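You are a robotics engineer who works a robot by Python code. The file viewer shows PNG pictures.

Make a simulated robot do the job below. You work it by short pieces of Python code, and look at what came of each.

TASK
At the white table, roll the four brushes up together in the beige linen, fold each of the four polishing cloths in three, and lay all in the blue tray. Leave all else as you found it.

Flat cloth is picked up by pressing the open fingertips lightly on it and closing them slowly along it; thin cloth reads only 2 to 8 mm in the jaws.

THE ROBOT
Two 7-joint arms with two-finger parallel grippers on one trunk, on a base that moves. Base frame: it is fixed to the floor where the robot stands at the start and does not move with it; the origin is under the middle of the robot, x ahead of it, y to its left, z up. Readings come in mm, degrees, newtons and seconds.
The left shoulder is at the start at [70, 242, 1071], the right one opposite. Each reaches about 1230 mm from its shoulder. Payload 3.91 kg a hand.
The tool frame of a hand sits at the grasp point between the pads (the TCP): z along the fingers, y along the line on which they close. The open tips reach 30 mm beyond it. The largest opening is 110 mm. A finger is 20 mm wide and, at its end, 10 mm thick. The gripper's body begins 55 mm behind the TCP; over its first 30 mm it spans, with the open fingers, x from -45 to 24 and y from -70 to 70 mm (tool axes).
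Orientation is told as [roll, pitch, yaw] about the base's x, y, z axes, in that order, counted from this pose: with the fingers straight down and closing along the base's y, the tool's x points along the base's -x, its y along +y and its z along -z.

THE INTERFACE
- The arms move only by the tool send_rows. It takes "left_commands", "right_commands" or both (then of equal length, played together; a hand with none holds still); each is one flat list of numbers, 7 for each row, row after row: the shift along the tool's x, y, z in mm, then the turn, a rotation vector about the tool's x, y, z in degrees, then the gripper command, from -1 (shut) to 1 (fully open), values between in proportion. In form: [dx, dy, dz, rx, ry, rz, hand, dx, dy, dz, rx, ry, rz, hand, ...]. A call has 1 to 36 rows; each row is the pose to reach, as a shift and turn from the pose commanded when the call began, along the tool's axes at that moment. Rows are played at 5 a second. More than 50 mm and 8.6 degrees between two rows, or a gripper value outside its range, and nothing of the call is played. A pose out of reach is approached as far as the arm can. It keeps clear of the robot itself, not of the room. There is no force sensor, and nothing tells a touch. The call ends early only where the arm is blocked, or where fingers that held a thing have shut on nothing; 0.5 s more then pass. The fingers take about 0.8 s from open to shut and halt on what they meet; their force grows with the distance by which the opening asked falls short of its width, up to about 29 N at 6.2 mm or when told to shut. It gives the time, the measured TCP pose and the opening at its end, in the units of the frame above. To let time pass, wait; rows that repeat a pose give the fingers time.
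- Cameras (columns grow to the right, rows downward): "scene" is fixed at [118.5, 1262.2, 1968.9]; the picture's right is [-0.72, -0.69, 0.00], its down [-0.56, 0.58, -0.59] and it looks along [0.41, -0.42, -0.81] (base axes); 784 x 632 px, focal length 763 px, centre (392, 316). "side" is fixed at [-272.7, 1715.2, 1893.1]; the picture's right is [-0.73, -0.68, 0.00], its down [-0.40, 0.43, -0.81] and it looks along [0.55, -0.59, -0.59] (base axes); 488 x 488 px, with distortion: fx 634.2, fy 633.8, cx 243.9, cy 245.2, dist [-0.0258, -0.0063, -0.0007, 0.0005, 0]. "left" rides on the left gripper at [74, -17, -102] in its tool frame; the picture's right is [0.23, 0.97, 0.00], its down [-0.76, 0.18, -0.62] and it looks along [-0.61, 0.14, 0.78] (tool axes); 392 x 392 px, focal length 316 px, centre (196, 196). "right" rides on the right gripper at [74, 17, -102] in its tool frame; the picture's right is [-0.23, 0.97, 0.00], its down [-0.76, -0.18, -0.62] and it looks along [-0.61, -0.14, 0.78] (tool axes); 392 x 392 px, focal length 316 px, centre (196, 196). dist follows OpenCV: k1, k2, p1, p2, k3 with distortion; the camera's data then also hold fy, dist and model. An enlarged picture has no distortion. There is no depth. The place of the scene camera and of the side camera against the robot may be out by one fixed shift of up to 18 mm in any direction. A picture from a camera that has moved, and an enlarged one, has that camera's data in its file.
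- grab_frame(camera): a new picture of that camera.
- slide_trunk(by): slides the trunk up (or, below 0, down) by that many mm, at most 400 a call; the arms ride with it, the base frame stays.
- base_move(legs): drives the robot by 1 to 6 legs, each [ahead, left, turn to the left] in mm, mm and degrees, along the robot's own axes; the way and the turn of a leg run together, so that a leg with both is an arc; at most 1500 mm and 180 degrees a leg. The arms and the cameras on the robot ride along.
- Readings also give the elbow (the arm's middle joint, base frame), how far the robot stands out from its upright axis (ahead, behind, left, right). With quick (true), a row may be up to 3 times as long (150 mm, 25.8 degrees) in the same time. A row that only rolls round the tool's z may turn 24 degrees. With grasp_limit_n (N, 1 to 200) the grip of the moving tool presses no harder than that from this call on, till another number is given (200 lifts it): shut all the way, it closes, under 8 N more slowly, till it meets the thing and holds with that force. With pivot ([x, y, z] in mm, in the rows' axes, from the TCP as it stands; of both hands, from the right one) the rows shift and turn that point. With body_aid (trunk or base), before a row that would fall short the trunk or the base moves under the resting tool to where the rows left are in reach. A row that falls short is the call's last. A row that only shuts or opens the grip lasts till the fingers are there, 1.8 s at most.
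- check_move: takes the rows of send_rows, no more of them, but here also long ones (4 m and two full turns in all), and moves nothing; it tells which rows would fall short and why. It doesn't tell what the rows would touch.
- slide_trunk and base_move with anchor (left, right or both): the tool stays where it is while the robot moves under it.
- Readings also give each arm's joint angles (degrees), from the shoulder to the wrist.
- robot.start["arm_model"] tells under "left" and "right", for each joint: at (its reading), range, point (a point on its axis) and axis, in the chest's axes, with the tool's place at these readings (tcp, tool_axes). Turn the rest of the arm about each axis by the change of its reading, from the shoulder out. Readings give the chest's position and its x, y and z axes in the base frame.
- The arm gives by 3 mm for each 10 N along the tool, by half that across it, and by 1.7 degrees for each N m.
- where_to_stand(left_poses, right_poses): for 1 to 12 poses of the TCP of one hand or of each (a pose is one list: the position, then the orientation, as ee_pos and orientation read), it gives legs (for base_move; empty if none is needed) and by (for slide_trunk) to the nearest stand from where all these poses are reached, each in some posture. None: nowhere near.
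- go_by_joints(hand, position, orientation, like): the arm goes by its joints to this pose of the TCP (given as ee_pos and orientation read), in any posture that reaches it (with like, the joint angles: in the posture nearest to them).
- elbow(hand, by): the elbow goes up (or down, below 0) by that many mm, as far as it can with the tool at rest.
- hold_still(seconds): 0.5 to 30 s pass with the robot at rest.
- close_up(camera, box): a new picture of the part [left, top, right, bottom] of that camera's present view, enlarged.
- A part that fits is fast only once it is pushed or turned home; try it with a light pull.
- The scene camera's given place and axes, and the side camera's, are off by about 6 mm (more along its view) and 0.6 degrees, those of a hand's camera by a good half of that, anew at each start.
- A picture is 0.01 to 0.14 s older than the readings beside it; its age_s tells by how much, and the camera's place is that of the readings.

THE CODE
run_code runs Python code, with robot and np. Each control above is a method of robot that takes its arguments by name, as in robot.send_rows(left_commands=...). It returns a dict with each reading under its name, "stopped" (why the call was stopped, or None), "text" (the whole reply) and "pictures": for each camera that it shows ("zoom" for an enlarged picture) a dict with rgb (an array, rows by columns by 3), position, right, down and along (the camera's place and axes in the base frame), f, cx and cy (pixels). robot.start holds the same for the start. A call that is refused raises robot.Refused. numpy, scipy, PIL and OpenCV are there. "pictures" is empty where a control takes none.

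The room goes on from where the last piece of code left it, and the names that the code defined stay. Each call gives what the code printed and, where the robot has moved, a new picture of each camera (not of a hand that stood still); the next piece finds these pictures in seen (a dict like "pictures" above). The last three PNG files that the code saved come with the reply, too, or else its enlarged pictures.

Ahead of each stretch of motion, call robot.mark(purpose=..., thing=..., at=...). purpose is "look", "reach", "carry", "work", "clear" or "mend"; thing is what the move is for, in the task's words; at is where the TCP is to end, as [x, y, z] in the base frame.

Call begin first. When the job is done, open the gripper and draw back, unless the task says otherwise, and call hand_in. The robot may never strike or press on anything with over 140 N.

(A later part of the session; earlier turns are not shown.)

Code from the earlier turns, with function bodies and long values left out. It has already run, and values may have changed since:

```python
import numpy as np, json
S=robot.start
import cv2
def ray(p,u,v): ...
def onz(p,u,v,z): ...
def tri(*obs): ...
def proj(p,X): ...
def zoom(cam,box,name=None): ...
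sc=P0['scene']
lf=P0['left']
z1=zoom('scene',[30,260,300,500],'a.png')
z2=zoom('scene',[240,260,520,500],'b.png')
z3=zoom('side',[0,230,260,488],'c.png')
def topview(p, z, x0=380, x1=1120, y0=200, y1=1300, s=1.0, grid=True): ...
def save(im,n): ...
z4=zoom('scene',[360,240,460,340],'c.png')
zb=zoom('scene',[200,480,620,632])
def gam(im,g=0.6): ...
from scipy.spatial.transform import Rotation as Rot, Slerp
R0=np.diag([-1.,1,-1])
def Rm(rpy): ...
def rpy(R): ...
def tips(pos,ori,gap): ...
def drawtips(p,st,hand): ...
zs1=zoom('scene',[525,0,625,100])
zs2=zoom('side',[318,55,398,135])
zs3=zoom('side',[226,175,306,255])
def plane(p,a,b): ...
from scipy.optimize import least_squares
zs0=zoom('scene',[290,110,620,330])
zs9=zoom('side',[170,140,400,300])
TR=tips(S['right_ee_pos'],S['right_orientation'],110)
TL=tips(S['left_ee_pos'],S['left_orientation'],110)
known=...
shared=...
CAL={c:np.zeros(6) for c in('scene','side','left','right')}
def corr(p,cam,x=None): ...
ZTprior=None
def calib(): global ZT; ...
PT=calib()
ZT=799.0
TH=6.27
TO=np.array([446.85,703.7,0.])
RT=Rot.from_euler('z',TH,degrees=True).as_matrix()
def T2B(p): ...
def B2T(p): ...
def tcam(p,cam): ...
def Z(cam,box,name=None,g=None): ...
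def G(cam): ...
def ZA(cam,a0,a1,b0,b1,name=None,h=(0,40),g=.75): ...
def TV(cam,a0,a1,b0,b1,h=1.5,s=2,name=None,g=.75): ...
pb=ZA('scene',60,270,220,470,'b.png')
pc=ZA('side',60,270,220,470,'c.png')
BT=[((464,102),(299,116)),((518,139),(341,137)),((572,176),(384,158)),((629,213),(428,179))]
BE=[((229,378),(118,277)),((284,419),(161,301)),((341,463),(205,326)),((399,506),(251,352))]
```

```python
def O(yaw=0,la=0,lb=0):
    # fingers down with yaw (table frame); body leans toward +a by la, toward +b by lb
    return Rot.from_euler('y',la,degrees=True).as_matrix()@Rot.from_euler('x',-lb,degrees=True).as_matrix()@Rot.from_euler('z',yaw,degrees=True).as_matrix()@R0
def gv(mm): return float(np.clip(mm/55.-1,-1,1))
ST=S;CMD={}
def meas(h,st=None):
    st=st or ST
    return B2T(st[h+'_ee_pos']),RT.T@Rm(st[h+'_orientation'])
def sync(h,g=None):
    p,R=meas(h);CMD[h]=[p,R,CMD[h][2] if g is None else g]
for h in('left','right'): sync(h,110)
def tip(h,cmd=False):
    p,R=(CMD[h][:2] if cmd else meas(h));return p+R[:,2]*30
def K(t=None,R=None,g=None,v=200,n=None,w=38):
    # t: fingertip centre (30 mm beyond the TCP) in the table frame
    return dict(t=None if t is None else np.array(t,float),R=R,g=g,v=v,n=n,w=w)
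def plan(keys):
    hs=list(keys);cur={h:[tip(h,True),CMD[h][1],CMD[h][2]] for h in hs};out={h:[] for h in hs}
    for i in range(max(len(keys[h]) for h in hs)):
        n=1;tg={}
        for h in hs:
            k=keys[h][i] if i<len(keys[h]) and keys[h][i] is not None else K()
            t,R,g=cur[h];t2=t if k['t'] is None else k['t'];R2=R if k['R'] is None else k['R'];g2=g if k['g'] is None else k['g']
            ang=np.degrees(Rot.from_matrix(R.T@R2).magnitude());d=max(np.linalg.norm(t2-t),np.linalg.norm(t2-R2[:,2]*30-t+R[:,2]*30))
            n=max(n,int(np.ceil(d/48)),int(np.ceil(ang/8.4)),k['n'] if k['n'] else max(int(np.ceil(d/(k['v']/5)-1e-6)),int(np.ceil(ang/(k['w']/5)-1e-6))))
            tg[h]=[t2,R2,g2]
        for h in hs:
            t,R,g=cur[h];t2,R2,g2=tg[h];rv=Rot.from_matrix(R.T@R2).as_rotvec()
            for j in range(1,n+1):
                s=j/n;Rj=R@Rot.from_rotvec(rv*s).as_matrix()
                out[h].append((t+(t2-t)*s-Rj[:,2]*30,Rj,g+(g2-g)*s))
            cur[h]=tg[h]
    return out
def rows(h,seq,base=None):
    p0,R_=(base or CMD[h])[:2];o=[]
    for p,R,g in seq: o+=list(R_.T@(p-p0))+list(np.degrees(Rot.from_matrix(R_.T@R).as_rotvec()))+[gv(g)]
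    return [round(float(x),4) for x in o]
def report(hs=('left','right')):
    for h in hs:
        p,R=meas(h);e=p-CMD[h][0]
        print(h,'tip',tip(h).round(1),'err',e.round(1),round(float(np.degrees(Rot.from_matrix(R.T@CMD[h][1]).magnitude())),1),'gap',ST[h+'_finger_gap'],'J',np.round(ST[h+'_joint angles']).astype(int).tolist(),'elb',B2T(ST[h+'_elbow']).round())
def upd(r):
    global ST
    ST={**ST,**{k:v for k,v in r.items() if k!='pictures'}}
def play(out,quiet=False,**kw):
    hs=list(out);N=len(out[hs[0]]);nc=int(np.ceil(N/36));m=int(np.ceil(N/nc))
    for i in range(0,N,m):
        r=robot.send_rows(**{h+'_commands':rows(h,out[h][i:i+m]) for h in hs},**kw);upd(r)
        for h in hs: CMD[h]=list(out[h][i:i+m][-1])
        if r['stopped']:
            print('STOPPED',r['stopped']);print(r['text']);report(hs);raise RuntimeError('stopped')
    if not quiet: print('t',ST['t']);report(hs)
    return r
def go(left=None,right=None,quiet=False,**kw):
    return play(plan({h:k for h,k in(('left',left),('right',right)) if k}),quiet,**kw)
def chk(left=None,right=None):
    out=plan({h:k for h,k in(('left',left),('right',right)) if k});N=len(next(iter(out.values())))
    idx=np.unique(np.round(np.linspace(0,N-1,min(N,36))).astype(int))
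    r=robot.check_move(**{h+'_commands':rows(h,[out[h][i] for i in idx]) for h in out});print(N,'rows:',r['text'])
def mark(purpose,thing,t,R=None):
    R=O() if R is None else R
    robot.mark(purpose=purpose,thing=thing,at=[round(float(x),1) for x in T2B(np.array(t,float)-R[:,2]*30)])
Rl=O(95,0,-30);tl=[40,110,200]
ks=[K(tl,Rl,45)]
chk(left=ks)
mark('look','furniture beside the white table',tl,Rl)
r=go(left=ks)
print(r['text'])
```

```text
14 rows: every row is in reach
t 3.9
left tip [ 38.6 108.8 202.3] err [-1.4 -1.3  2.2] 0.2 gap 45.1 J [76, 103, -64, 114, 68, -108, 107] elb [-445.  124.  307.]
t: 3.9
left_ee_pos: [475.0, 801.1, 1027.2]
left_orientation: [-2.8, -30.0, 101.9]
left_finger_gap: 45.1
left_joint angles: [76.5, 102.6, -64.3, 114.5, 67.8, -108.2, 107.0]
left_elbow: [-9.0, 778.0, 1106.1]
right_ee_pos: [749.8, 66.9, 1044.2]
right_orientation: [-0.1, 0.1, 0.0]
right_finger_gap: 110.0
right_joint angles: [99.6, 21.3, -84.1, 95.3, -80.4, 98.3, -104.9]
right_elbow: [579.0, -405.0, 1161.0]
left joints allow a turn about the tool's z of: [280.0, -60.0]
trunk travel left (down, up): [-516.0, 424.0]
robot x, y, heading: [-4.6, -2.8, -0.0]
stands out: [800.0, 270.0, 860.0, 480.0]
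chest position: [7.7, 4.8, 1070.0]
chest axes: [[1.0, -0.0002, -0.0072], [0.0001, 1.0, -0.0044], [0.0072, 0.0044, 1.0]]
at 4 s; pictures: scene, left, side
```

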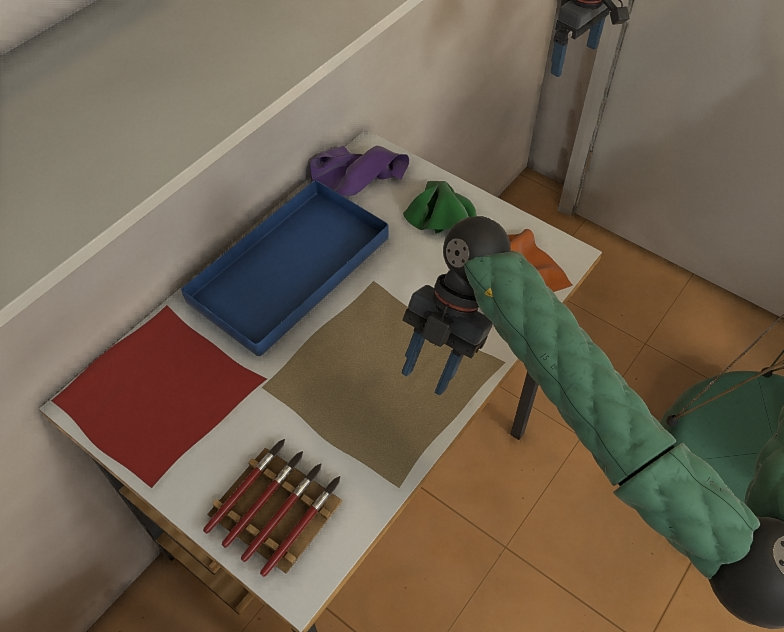

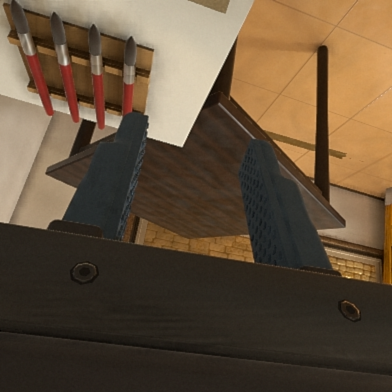

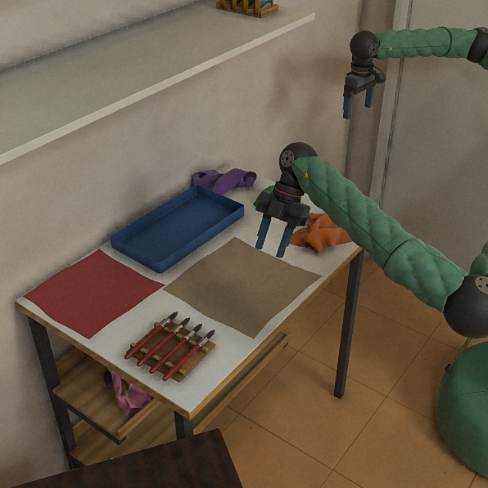

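```python
pl=G('left');ps=G('side')
X=tri((pl,219,103),(ps,219,430));print(X)
for uv in[(345,222),(46,172)]: print(onz(pl,*uv,X[0][2]).round())
print('leg',onz(pl,323,47,-799).round())
shared_dbg=[]
ZA('scene',130,400,-470,-220,'a.png');ZA('side',0,600,-470,-170,'b.png')
pl2=Z('left',[0,0,200,200],'c.png')
```

```text
(array([-42.6, 404.2, -73.7]), [0.3, 0.3])
[-564.  737.  -74.]
[321. 933. -74.]
leg [-513.  773. -799.]
at 4 s; pictures: a.png, b.png, c.png
```

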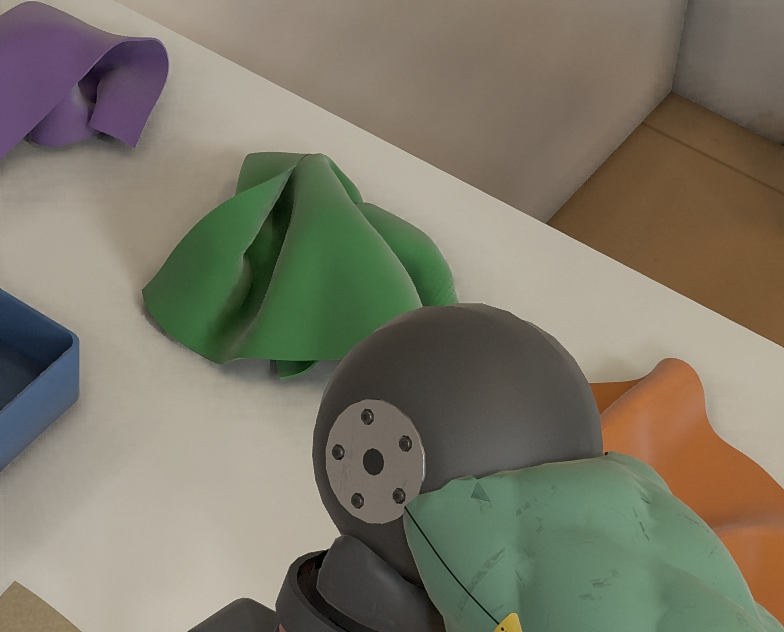

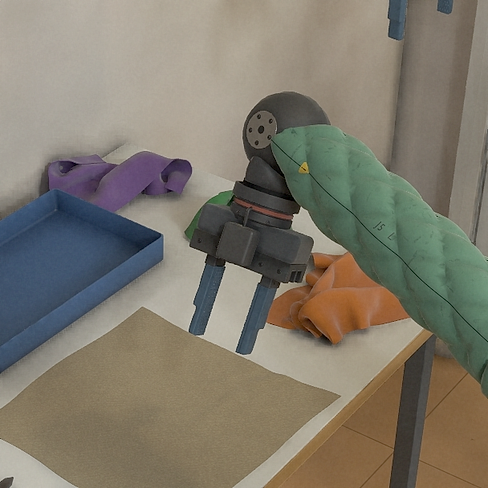

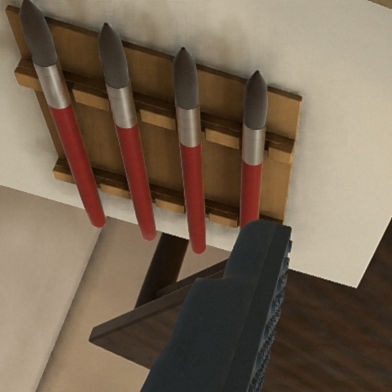

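```python
ims=[]
for cam in('scene','side','left'):
    p=G(cam);im=gam(p['rgb'],.7).copy()
    for b in(-650,-450,-250,-40):
        th=np.linspace(0,2*np.pi,60);X=np.stack([-520+270*np.cos(th),b+270*np.sin(th),np.full(60,-799.)],-1)
        ok=(X-p['position'])@p['along']>100
        uv=proj(p,X[ok]);cv2.polylines(im,[np.round(uv).astype(np.int32)],False,(255,255,0),1)
    ims.append(im)
for im,n in zip(ims,'abc'): save(im,n+'.png')
print([onz(pl,*uv,-799).round() for uv in[(392,0),(260,0),(392,150),(330,100)]])
```

```text
[array([-598.,  532., -799.]), array([-202.,  693., -799.]), array([-1272.,  1203.,  -799.]), array([-725., 1011., -799.])]
at 4 s; pictures: a.png, b.png, c.png
```

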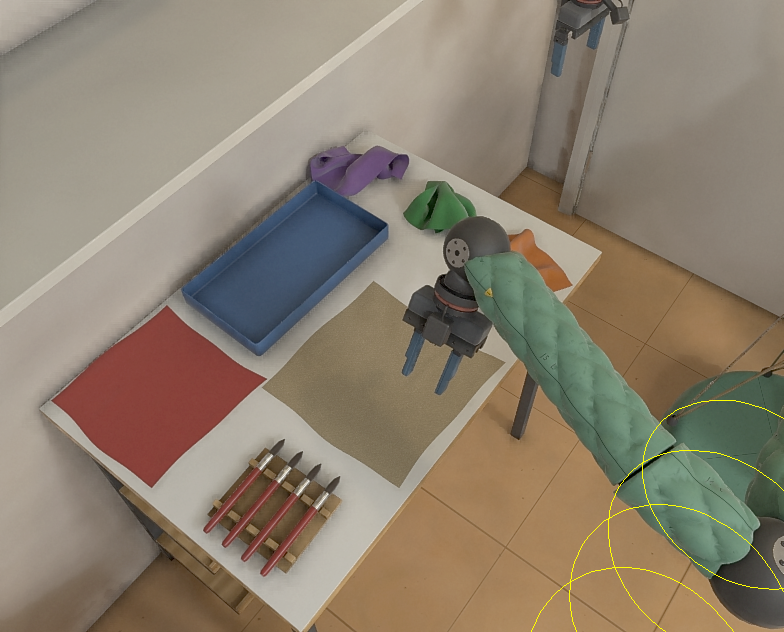

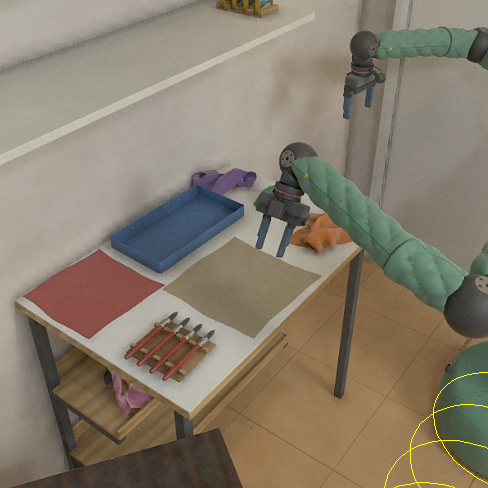

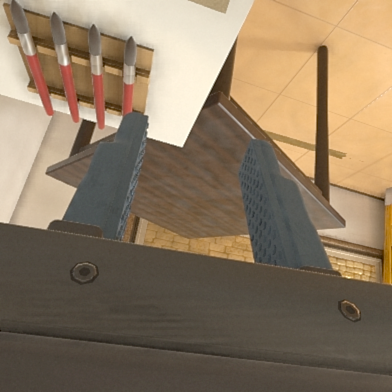

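```python
robot.mark(purpose='reach',thing='brushes on the white table',at=[float(x) for x in T2B([211,340,60]).round()])
r=robot.base_move(legs=[[-38,645,TH]]);upd(r);print(r['stopped'],r['robot x, y, heading'],B2T(list(r['robot x, y, heading'][:2])+[0]))
if not r['stopped']:
    r=robot.slide_trunk(by=170,anchor='both');upd(r);print(r['stopped'])
for h in('left','right'): sync(h)
report();print(r['text'])
```

```text
None [-70.9, 632.4, 6.3] [-522.43991055  -14.32802741 -799.        ]
None
left tip [-49.8 804.  201.8] err [0. 0. 0.] 0.0 gap 45.1 J [69, 103, -78, 116, 62, -91, 116] elb [-534.  765.  479.]
right tip [225.6  54.7 214.7] err [0. 0. 0.] 0.0 gap 110.0 J [90, 22, -90, 98, -90, 90, -104] elb [  60. -426.  442.]
t: 11.8
left_ee_pos: [312.8, 1482.8, 1026.8]
left_orientation: [-2.8, -29.9, 108.1]
left_finger_gap: 45.1
left_joint angles: [69.2, 103.4, -77.7, 116.0, 62.2, -91.2, 116.4]
left_elbow: [-168.0, 1406.0, 1278.0]
right_ee_pos: [665.2, 782.8, 1043.7]
right_orientation: [-0.1, 0.1, 6.2]
right_finger_gap: 110.0
right_joint angles: [90.3, 22.3, -90.2, 98.3, -90.1, 89.6, -104.0]
right_elbow: [553.0, 287.0, 1241.0]
trunk travel left (down, up): [-686.0, 254.0]
robot x, y, heading: [-70.8, 632.0, 6.3]
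stands out: [800.0, 270.0, 860.0, 480.0]
chest position: [-64.5, 641.1, 1238.3]
chest axes: [[0.9941, 0.1084, -0.0073], [-0.1084, 0.9941, -0.0045], [0.0068, 0.0052, 1.0]]
at 12 s; pictures: scene, right, left, side
```

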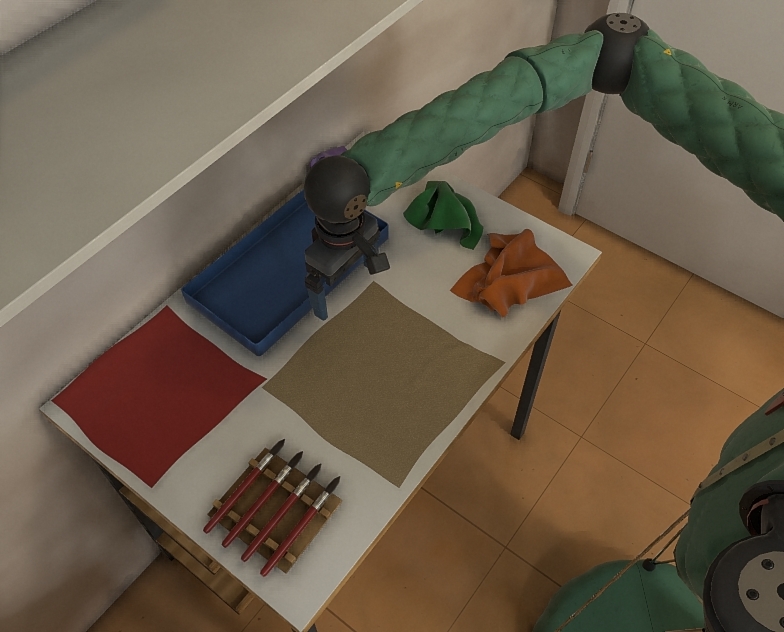

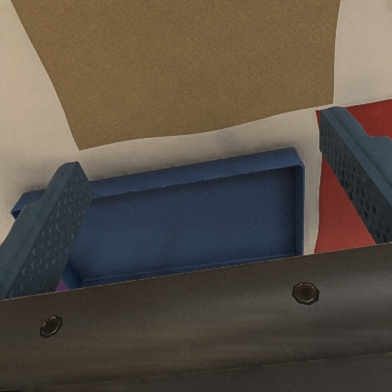

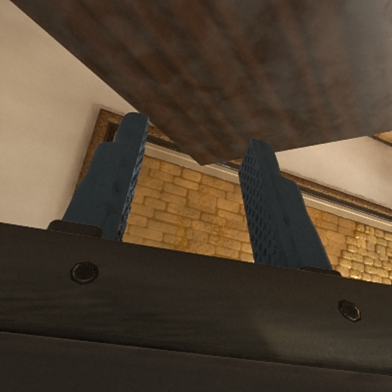

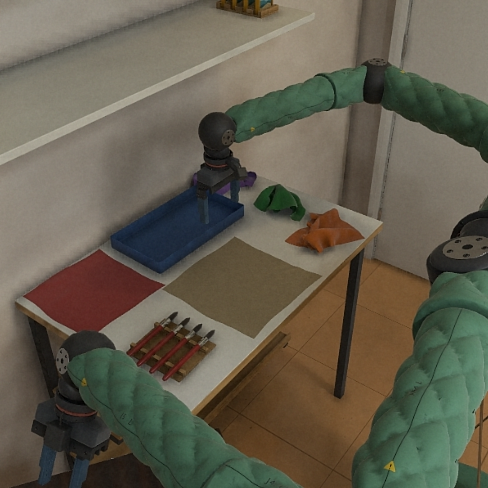

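```python
def tipsT(h):
    p,R=meas(h);g=ST[h+'_finger_gap']
    return {s:np.array([p+R@np.array([x,s*(g/2+y),30]) for x,y in[(-10,0),(10,0),(10,10),(-10,10)]]) for s in(1,-1)}
def ovl(p,hands=('left','right'),g=.7):
    im=gam(p['rgb'],g).copy()
    for h in hands:
        for s,X in tipsT(h).items():
            if ((X-p['position'])@p['along']).min()>20: cv2.polylines(im,[np.round(proj(p,X)-.5).astype(np.int32)],True,(255,255,0),1)
    return im
p=Z('scene',[280,250,380,340]);save(ovl(p,['right']),'a.png')
ZA('scene',0,400,-450,-150,'b.png')
pr=TV('right',200,600,-250,250,s=2,name='c.png')
print(onz(G('right'),80,150,1.5),B2T(list(PT['l1'])+[800]),onz(G('right'),333,104,1.5),B2T(list(PT['l2'])+[800]))
```

```text
[ 313.01937805 -115.93882852    1.5       ] [ 312.20575313 -116.39342858    1.        ] [322.53916225 189.53870303   1.5       ] [321.66286966 186.68666471   1.        ]
at 12 s; pictures: a.png, b.png, c.png
```

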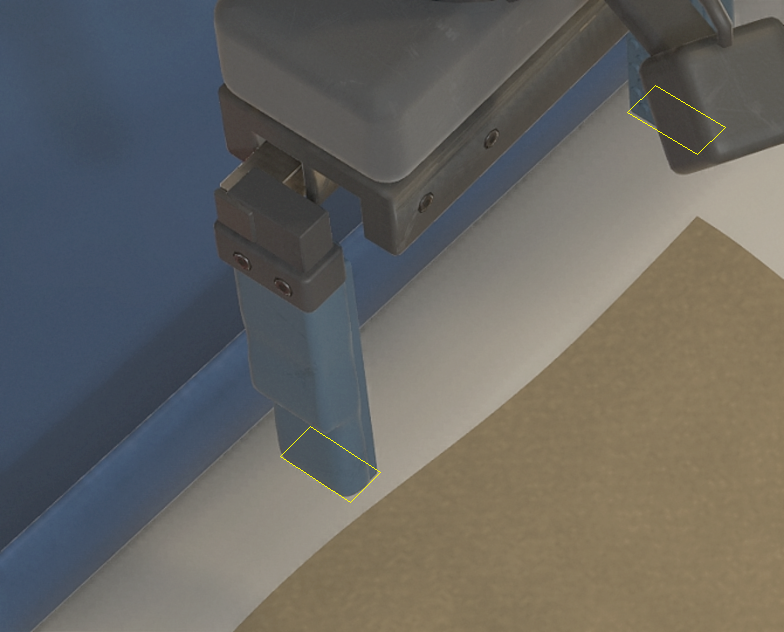

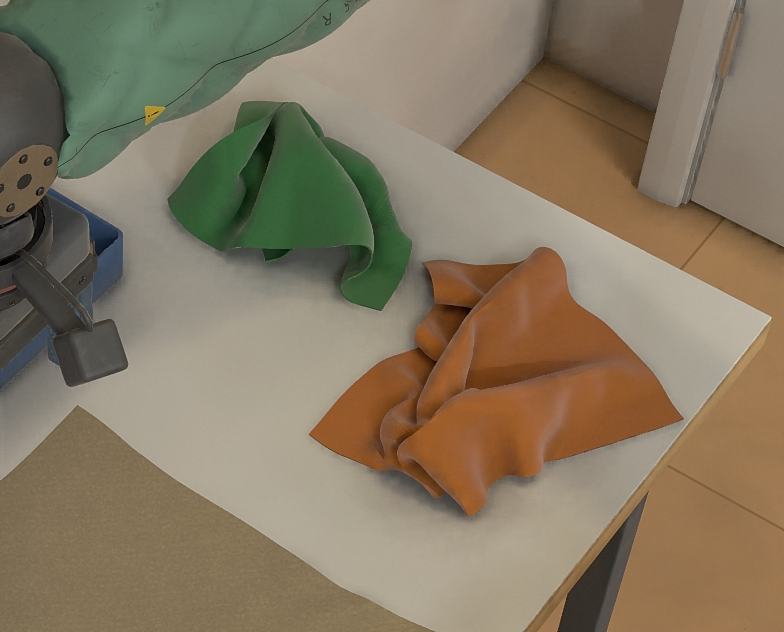

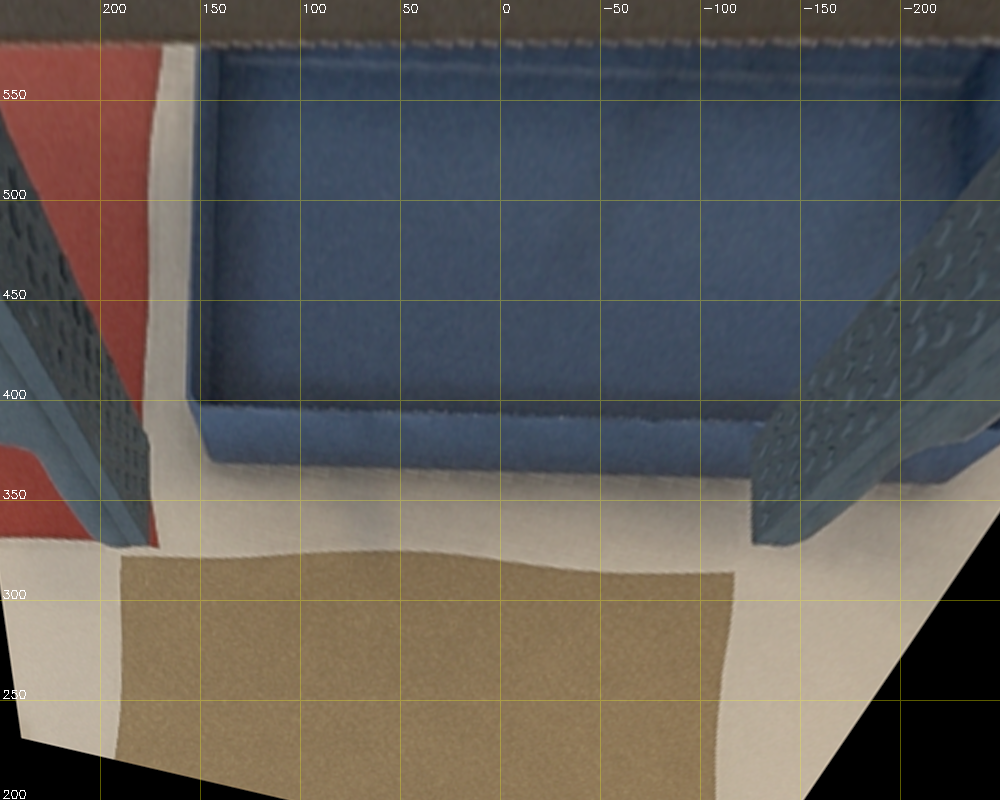

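```python
TV('scene',-20,360,-160,240,s=2,name='a.png')
BR=[(211.0,337),(173.3,336),(135.1,335),(97.5,333)]
Rb=O(-87.5)
L=[K([60,570,150],O(5,0,-12),36,v=250,w=42),K([BR[0][0],BR[0][1]+8,65],O(-80),30,v=250,w=42),K([BR[0][0],BR[0][1],42],Rb,28,n=2)]
Rr=[K([110,-110,160],O(55),80),K([90,-160,110],O(88.3),50),None]
chk(left=L,right=Rr)
mark('reach','first brush',[*BR[0],13],Rb)
r=go(left=L,right=Rr)
```

```text
25 rows: left hand would fall short: row 23, 24, 25 (row 23: joint 6, 7 at its end (1 is at the shoulder); short by 12.0 mm and 155.0 degrees; another posture of the arm reaches the last pose; with body_aid the robot looks for a place from which the rows are in reach)
right hand would fall short: row 18, 19, 20, 21, 22, 23, 24, 25 (row 18: joint 7 at its end (1 is at the shoulder); short by 6.0 mm and 3.0 degrees; another posture of the arm reaches the last pose; with body_aid the robot looks for a place from which the rows are in reach)
t 17.0
left tip [142.3 447.4 103.7] err [-69.8 107.5  61.5] 46.3 gap 33.0 J [68, 72, -78, 115, 75, -87, 1] elb [-265.  735.  376.]
right tip [  99.4 -135.1  138.4] err [ 9.4 25.  28.4] 18.0 gap 63.0 J [104, 42, -116, 123, -91, 71, -171] elb [ -39. -592.  527.]
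at 17 s; pictures: scene, right, left, side, a.png
```

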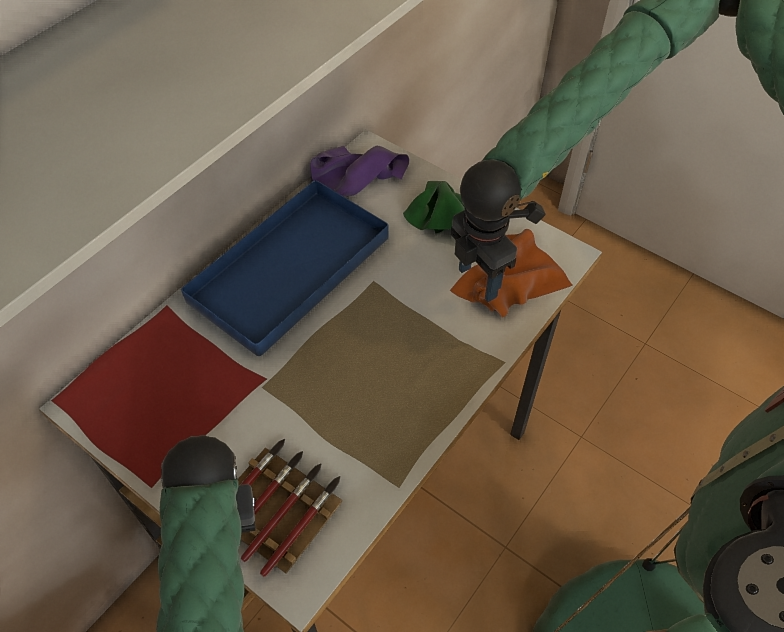

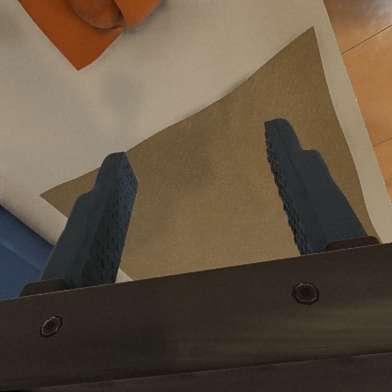

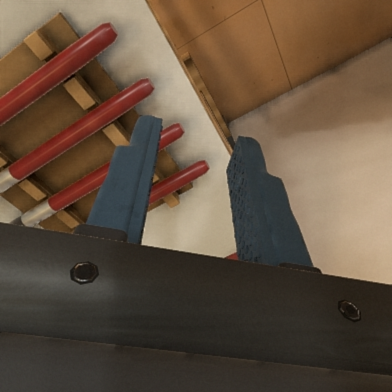

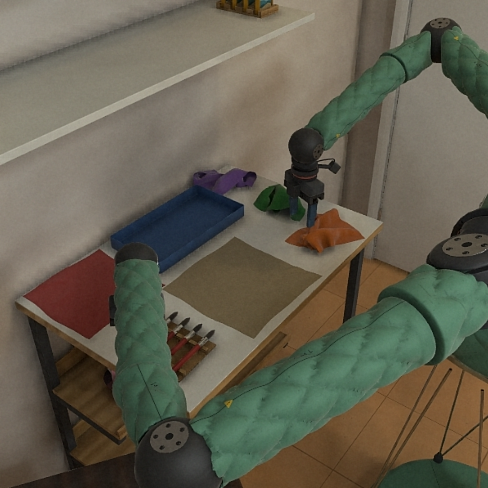

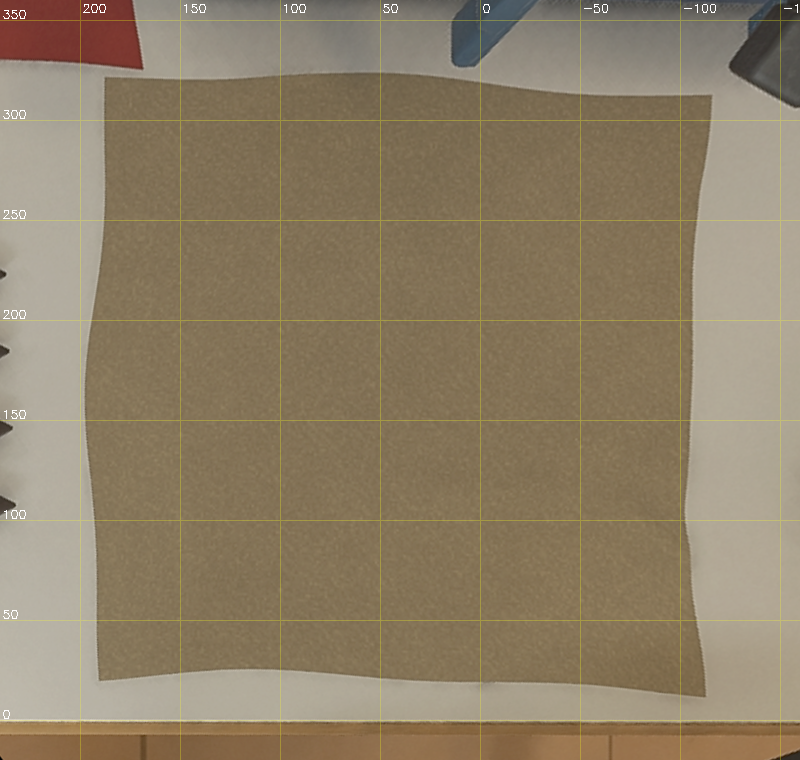

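```python
def chunks(out):
    hs=list(out);N=len(out[hs[0]]);nc=int(np.ceil(N/36));m=int(np.ceil(N/nc));res=[];i=0
    base={h:CMD[h][1] for h in hs}
    while i<N:
        j=i
        while j<N and j-i<m and all(np.degrees(Rot.from_matrix(base[h].T@out[h][j][1]).magnitude())<172 for h in hs): j+=1
        res.append((i,j));base={h:out[h][j-1][1] for h in hs};i=j
    return res
def check(out,verbose=False):
    N=len(next(iter(out.values())));idx=np.unique(np.round(np.linspace(0,N-1,min(N,36))).astype(int))
    r=robot.check_move(**{h+'_commands':rows(h,[out[h][i] for i in idx]) for h in out})
    ok='short' not in r['text']
    if verbose or not ok: print(N,'rows:',r['text'])
    return ok
def play(out,quiet=False,gate=True,**kw):
    hs=list(out)
    if gate and not check(out): raise RuntimeError('not in reach; nothing moved')
    for i,j in chunks(out):
        r=robot.send_rows(**{h+'_commands':rows(h,out[h][i:j]) for h in hs},**kw);upd(r)
        for h in hs: CMD[h]=list(out[h][j-1])
        if r['stopped'] or 'short' in r['text'] or any(np.linalg.norm(meas(h)[0]-CMD[h][0])>15 for h in hs):
            print('STOPPED',r['stopped']);print(r['text']);report(hs);raise RuntimeError('stopped')
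    if not quiet: print('t',ST['t']);report(hs)
    return r
def chk(left=None,right=None): return check(plan({h:k for h,k in(('left',left),('right',right)) if k}),True)
print(r['text'][:600])
sync('left',33);sync('right',63)
L=[K([BR[0][0]-8,BR[0][1]+15,70],O(-80),30,n=13),K([BR[0][0],BR[0][1],42],Rb,28,n=7)]
Rr=[K([75,-150,125],O(-35),55),K([60,-160,110],O(-91.7),50)]
r=go(left=L,right=Rr)
```

```text
t: 17.0
left_ee_pos: [538.7, 1161.0, 932.5]
left_orientation: [5.4, 2.1, -35.2]
left_finger_gap: 33.0
left_joint angles: [68.4, 72.3, -77.5, 115.2, 74.9, -87.3, 1.4]
left_elbow: [103.0, 1405.0, 1175.0]
right_ee_pos: [560.4, 580.4, 967.4]
right_orientation: [0.0, 0.2, 76.6]
right_finger_gap: 63.0
right_joint angles: [103.8, 42.0, -115.5, 123.1, -90.6, 70.9, -171.4]
right_elbow: [473.0, 110.9, 1326.0]
right hand out of reach, approached as far as the arm can: row 18 (row 18: joint 7 at its end (1 is at the shoulder); short by 6.0 mm and 3.0 degrees)
left joints allow a turn about the tool's z of
t 22.2
left tip [211.5 337.1  42.2] err [0.4 0.1 0.2] 0.3 gap 30.0 J [68, 59, -81, 106, 76, -84, -40] elb [-162.  674.  332.]
right tip [  60.6 -160.   109.6] err [ 0.5  0.  -0.4] 0.3 gap 51.0 J [101, 46, -116, 128, -96, 71, -7] elb [ -59. -621.  500.]
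at 22 s; pictures: scene, right, left, side
```

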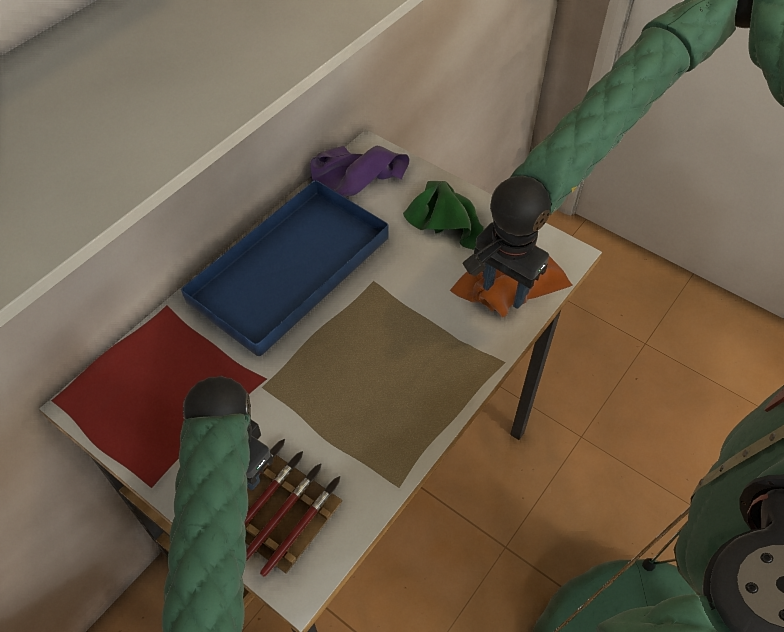

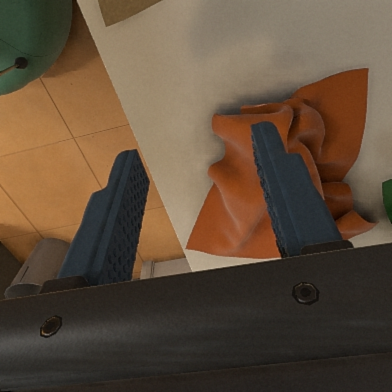

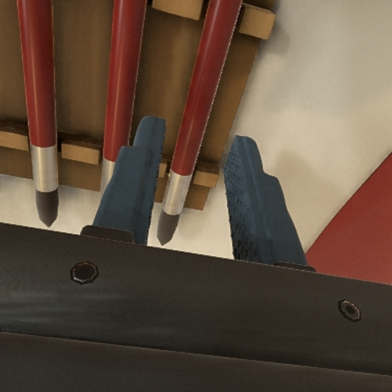

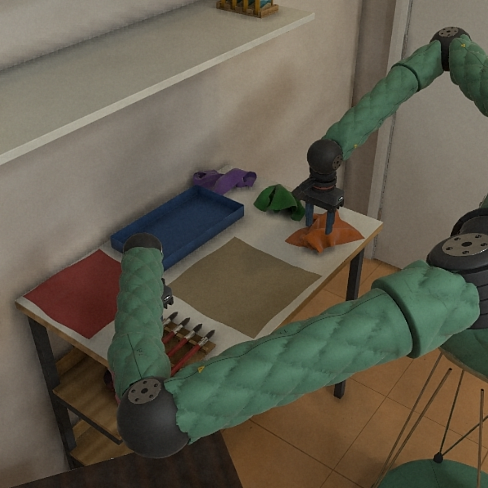

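```python
pl3=Z('left',[0,110,260,280],'a.png')
p=G('left')
for i,uv in[(0,(162,247)),(2,(48,228))]:
    print(tri((p,*uv),(pb,*BT[i][0])),tri((p,*uv),(pb,*BT[i][0]),(pc,*BT[i][1])),onz(p,*uv,19).round(1))
for i,uv in enumerate([(27,0),(105,23),(183,47),(258,71)]): print(i,onz(pl2,*uv,19).round(1),tri((pl2,*uv),(pb,*BT[i][0])))
print(onz(p,224,0,19),onz(p,180,174,19))
pr=G('right');print(onz(pr,105,27,1.5))
pr2=Z('right',[180,50,392,262],'b.png',.75)
```

```text
(array([214.3, 243.3,  23. ]), [0.6, 0.6]) (array([214.5, 242.9,  21.4]), [1.3, 0.1, 1.2]) [215.5 238.5  19. ]
(array([138. , 241.3,  23.7]), [0.0, 0.0]) (array([137.8, 240.8,  22.3]), [0.8, 0.7, 1.1]) [136.4 236.   19. ]
0 [215.2 241.9  19. ] (array([215.5, 242.3,  18.7]), [0.1, 0.1])
1 [177.8 239.7  19. ] (array([178. , 240.7,  17.8]), [0.3, 0.3])
2 [139.  237.9  19. ] (array([139.9, 239.5,  17.6]), [0.4, 0.4])
3 [100.3 236.8  19. ] (array([101.1, 237.5,  18.5]), [0.7, 0.7])
[208.32414707 395.49163296  19.        ] [212.29569943 304.14636605  19.        ]
[   7.96694364 -114.19859698    1.5       ]
at 22 s; pictures: a.png, b.png
```

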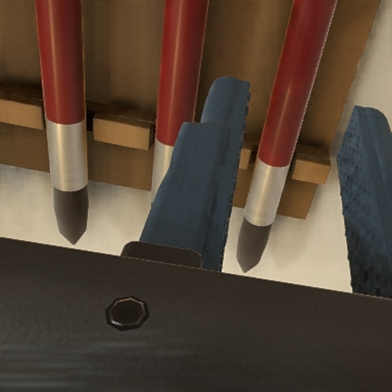

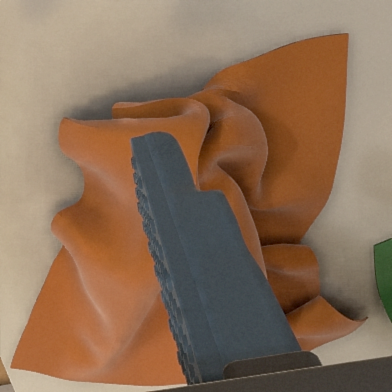

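```python
def uncorr(q,cam):
    x=CAL[cam];p=dict(q);A=RT@np.array([q['right'],q['down'],q['along']]).T
    A=A@Rot.from_rotvec(np.radians(x[3:])).as_matrix().T
    p['position']=T2B(q['position'])-(x[:3] if cam in('scene','side') else A@x[:3])
    p['right'],p['down'],p['along']=A.T;return p
fl=Z('left',[120,90,280,250]);fr=Z('right',[110,90,310,290])
def big(im,k=2): return cv2.resize(im,None,fx=k,fy=k,interpolation=cv2.INTER_CUBIC)
def ovl2(p,hands,k=2,g=.55):
    im=big(gam(p['rgb'],g),k)
    for h in hands:
        for s,X in tipsT(h).items():
            if ((X-p['position'])@p['along']).min()>20: cv2.polylines(im,[np.round(proj(p,X)*k-.5).astype(np.int32)],True,(255,255,0),1)
    return im
save(ovl2(fl,['left']),'a.png');save(ovl2(fr,['right']),'b.png')
fs=Z('scene',[470,250,550,320]);save(ovl2(fs,['right'],1),'c.png')
for nm,p_,h in(('fl',fl,'left'),('fr',fr,'right')):
    for s,X in tipsT(h).items(): print(nm,s,(proj(p_,X)*2).round().tolist())
for s,X in tipsT('right').items(): print('fs',s,(proj(fs,X)).round().tolist())
```

```text
fl 1 [[482.0, 390.0], [539.0, 218.0], [639.0, 240.0], [575.0, 408.0]]
fl -1 [[192.0, 332.0], [227.0, 151.0], [118.0, 127.0], [92.0, 312.0]]
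fr 1 [[566.0, 254.0], [546.0, 105.0], [635.0, 86.0], [649.0, 238.0]]
fr -1 [[169.0, 332.0], [117.0, 196.0], [37.0, 213.0], [95.0, 346.0]]
fs 1 [[253.0, 312.0], [194.0, 377.0], [150.0, 351.0], [210.0, 286.0]]
fs -1 [[477.0, 445.0], [418.0, 512.0], [463.0, 539.0], [521.0, 472.0]]
at 22 s; pictures: a.png, b.png, c.png
```

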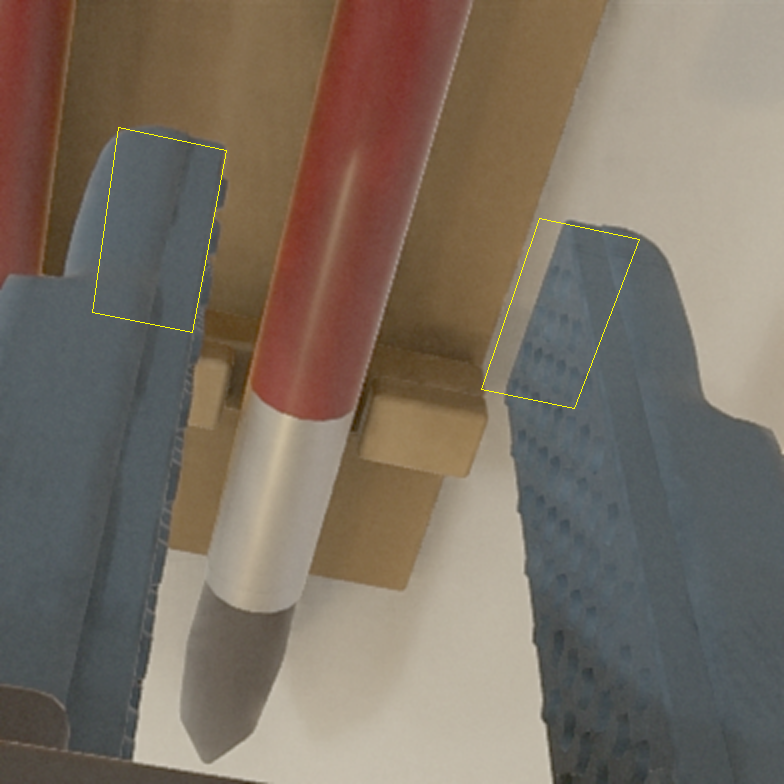

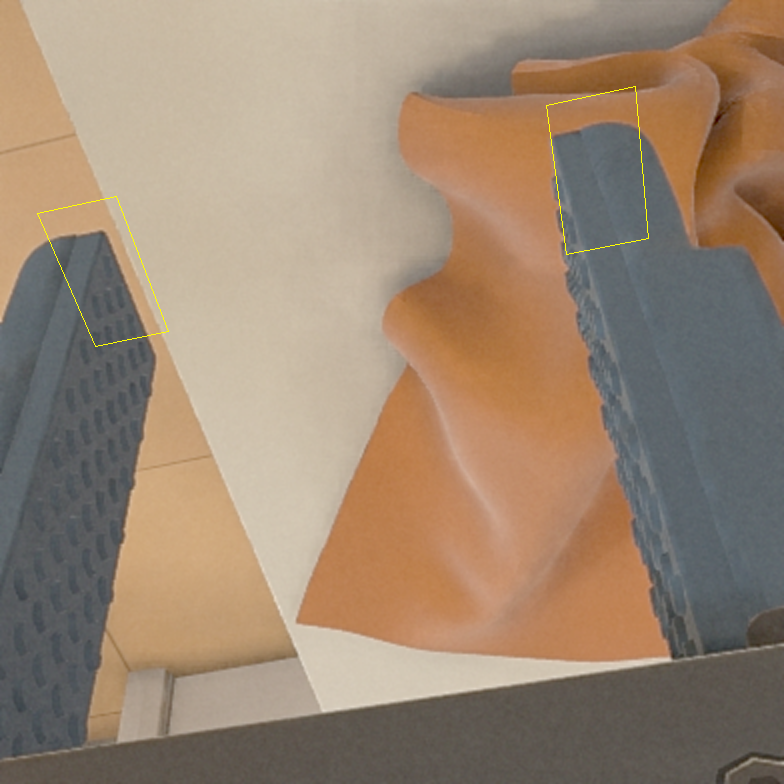

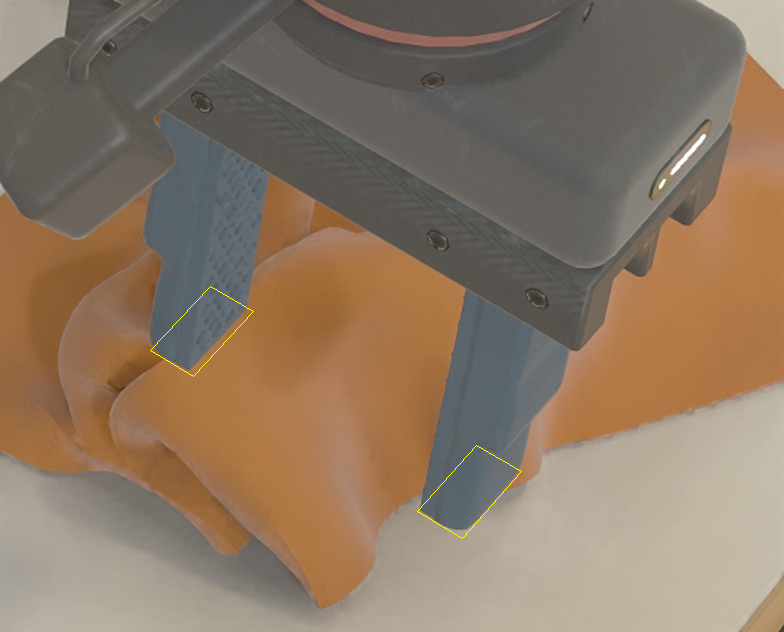

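```python
def tipsB(h,extra=2.4):
    return tips(ST[h+'_ee_pos'],ST[h+'_orientation'],ST[h+'_finger_gap']+extra)
TLb=tipsB('left');TRb=tipsB('right')
u=uncorr
rfl,rfr,rfs=u(fl,'left'),u(fr,'right'),u(fs,'scene')
known+=[('left',rfl,TLb[1][0],(253,197)),('left',rfl,TLb[1][1],(284,109.5)),('left',rfl,TLb[-1][1],(113,71)),
('right',rfr,TRb[1][1],(276,68)),('right',rfr,TRb[-1][1],(52,115.5)),('right',rfr,TRb[-1][0],(77.5,178.5)),
('scene',rfs,TRb[1][0],(250,304)),('scene',rfs,TRb[1][1],(189,370)),('scene',rfs,TRb[-1][1],(420,512))]
rpb,rpc,rpl2,rpl3=u(pb,'scene'),u(pc,'side'),u(pl2,'left'),u(pl3,'left')
free={}
for i,uv in enumerate([None,(105,23),(183,47),(258,71)]):
    free[i]=[('scene',rpb,BT[i][0]),('side',rpc,BT[i][1])]+([('left',rpl2,uv)] if uv else [])
free[0]+=[('left',rpl3,(245,272)),('left',rfl,(104,381.5))];free[2]+=[('left',rpl3,(73,245))]
rr=u(G('right'),'right')
zs5=u(ZA('scene',0,60,-140,-80,'a.png',h=(0,)),'scene')
print(proj(corr(zs5,'scene'),T2B([12,-112.5,1.5])))
rr0=u(seen['right'] if False else pr,'right')
```

```text
[[548.92414119 379.19517714]]
at 22 s; pictures: a.png
```

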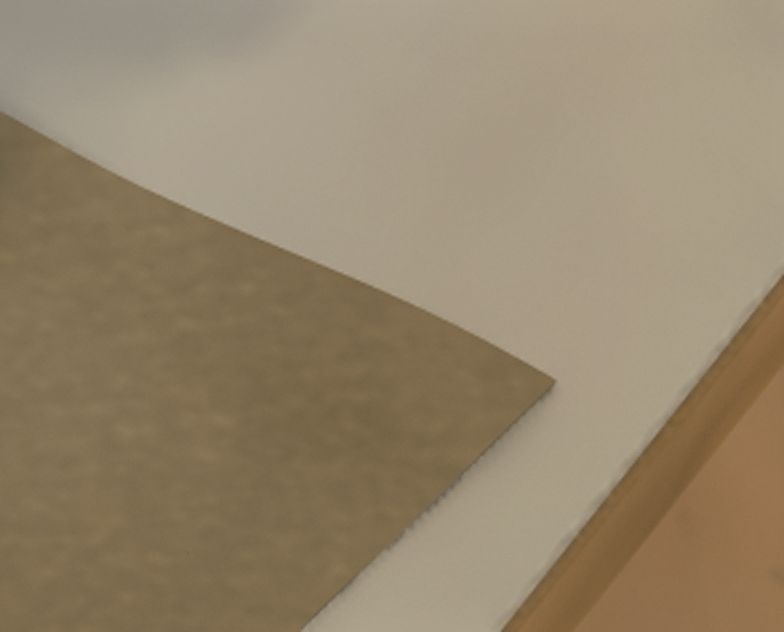

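```python
shared['l4']=[('scene',zs5,(556,380)),('right',rr,(105.5,27))]
# right camera picture taken after the drive
pr_drive=dict(rr);
def calib2():
    names=list(shared);fn=list(free);cams=['scene','side','left','right'];n0=28+2*len(names)
    x0=np.zeros(n0+3*len(fn));x0[27]=800
    for i,n in enumerate(names):
        c,p,uv=shared[n][0];x0[28+2*i:30+2*i]=onz(p,*uv,805)[:2]
    for i,n in enumerate(fn): x0[n0+3*i:n0+3*i+3]=tri(*[(p,*uv) for c,p,uv in free[n]])[0]
    def f(x):
        C={c:x[6*i:6*i+6] for i,c in enumerate(cams)};r=list(x[24:27]/9)
        for c in('scene','side'): r+=list((C[c][:3]-x[24:27])/4.5)+list(C[c][3:]/.4)
        for c in('left','right'): r+=list(C[c][:3]/2.2)+list(C[c][3:]/.25)
        if ZTprior is not None: r.append((x[27]-ZTprior)/.4)
        def e(c,p,X,uv,s):
            q=corr(p,c,C[c]);d=(X-q['position'])@q['along'];return list((proj(q,X)[0]-uv)*d/p['f']/s)
        for c,p,X,uv in known: r+=e(c,p,X,np.array(uv),1.0 if c in('scene','side') else .4)
        for i,n in enumerate(names):
            X=np.r_[x[28+2*i:30+2*i],x[27]+(0 if n[0]=='t' else 1.0)]
            for c,p,uv in shared[n]: r+=e(c,p,X,np.array(uv),1.0)
        for i,n in enumerate(fn):
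            for c,p,uv in free[n]: r+=e(c,p,x[n0+3*i:n0+3*i+3],np.array(uv),.8)
        return np.array(r)
    s=least_squares(f,x0);x=s.x
    for i,c in enumerate(cams): CAL[c]=x[6*i:6*i+6];print(c,CAL[c].round(2))
    cov=np.linalg.inv(s.jac.T@s.jac);print('ZT',x[27],np.sqrt(cov[27,27]),'rms',np.sqrt((s.fun**2).mean()),abs(s.fun).max())
    return x[27],{n:x[28+2*i:30+2*i].round(1) for i,n in enumerate(names)},{n:x[n0+3*i:n0+3*i+3] for i,n in enumerate(fn)}
zt,PT,FP=calib2()
print({n:B2T(list(v)+[zt]).round(1).tolist() for n,v in PT.items()});print({n:B2T(v).round(1).tolist() for n,v in FP.items()})
```

```text
scene [ -3.    -7.9  -20.37  -0.24   0.04   0.25]
side [ -7.41  -8.44 -13.26  -0.2    0.06   0.03]
left [-0.74 -0.16  3.61 -0.17  0.2  -0.1 ]
right [ 0.4  -3.32 -0.53  0.03  0.06 -0.03]
ZT 800.7173195436691 1.2532571099917387 rms 0.5024810735795979 1.660298287854188
{'r1': [582.8, 164.1, 1.7], 'r2': [324.1, 169.0, 1.7], 'r3': [333.0, 430.1, 1.7], 'r4': [589.0, 426.0, 1.7], 'l1': [310.8, -115.5, 1.7], 'l2': [320.2, 187.1, 1.7], 'l3': [20.7, 190.8, 1.7], 'tnr': [-0.7, -445.9, 1.7], 'tnl': [-0.7, 448.1, 1.7], 'l4': [10.6, -111.5, 1.7]}
{0: [214.5, 242.4, 20.2], 1: [176.4, 241.1, 20.1], 2: [138.3, 239.6, 20.4], 3: [100.4, 237.9, 20.7]}
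at 22 s; pictures: none, as the robot has not moved
```

```python
def setZT(z):
    global ZT
    d=z-ZT;ZT=z
    for h in CMD: CMD[h][0]=CMD[h][0]-[0,0,d]
setZT(800.5)
BR=[(210.2,337),(172.2,336),(134.2,334.5),(96.3,333)]
Rp=O(-91.7)
def pick_brush(i,pre=[]):
    mark('reach','brush %d'%(i+1),[*BR[i],13],Rb)
    go(left=pre+[K([*BR[i],20],Rb,27,v=110),K([*BR[i],13.5],Rb,27,n=1),K(g=0,n=1)],grasp_limit_n=12)
def place_brush(i,a):
    mark('carry','brush %d onto the beige linen'%(i+1),[a,44,2],Rp)
    a0,b0=BR[i]
    go(left=[K([a0,b0,30],n=1),K([a0+(a-a0)*.06,b0-20,48],n=1),K([a+(a0-a)*.1,75,45],Rp,v=240),K([a,50,32],n=1),K([a,44,16],n=1),K([a,44,7],n=1),K([a,44,3.2],n=1),K(n=1)])
pick_brush(0)
assert 8<ST['left_finger_gap']<15
place_brush(0,158)
Z('left',[60,30,330,300],'a.png',.75)
```

```text
t 25.3
left tip [211.  337.8  13.5] err [0.6 0.8 0. ] 0.4 gap 12.9 J [66, 58, -81, 105, 74, -82, -40] elb [-163.  672.  318.]
t 28.7
left tip [159.6  45.2   2.6] err [ 1.4  1.2 -0.6] 0.3 gap 12.9 J [67, 35, -85, 109, 68, -88, -18] elb [-28. 513. 260.]
at 29 s; pictures: scene, left, side, a.png
```

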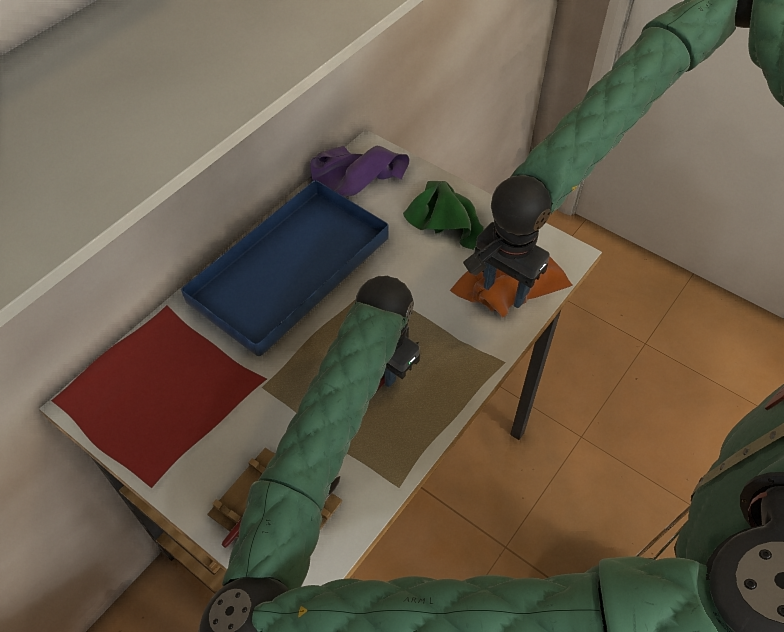

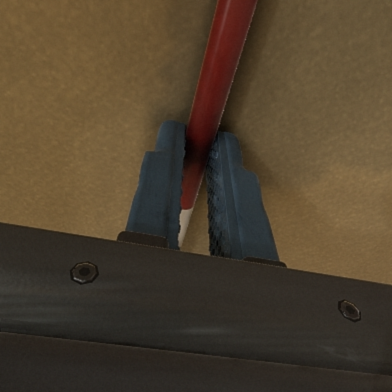

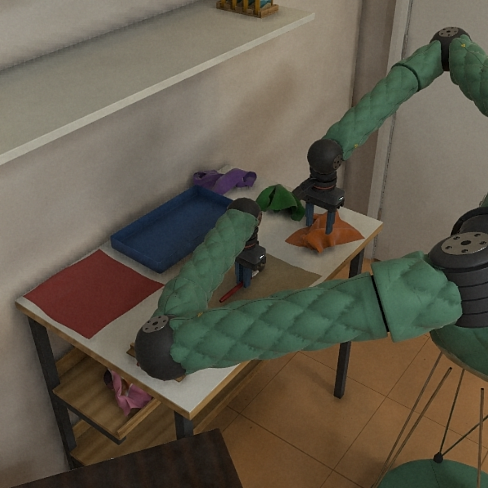

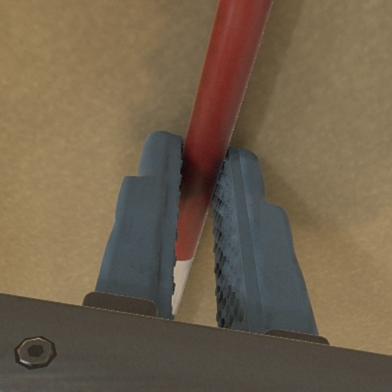

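```python
def rs(*hs):
    for h in hs or('left','right'): sync(h)
def release_brush():
    t=tip('left',True)
    mark('clear','brush on the beige linen',t+[0,0,25],Rp)
    go(left=[K(g=18,n=1)],quiet=True)
    return [K(t+[0,0,12],n=1),K(t+[0,8,28],g=20,n=1)]
def next_brush(i):
    pre=release_brush();t=tip('left',True);a0,b0=BR[i]
    pre+=[K([t[0],t[1]+35,45],g=24,n=1),K([a0,b0-35,48],Rb,27,v=240),K([a0,b0-6,38],n=1),K([a0,b0,30],n=1)]
    pick_brush(i,pre);rs('left')
rs('left');next_brush(1)
ZA('side',0,250,-120,200,'a.png');TV('scene',0,250,-130,220,h=7.5,s=2.4,name='b.png')
```

```text
t 34.7
left tip [171.6 335.9  14.4] err [-0.7 -0.1  0.9] 0.2 gap 12.9 J [65, 61, -82, 110, 74, -81, -38] elb [-185.  687.  322.]
at 35 s; pictures: scene, left, side, a.png, b.png
```

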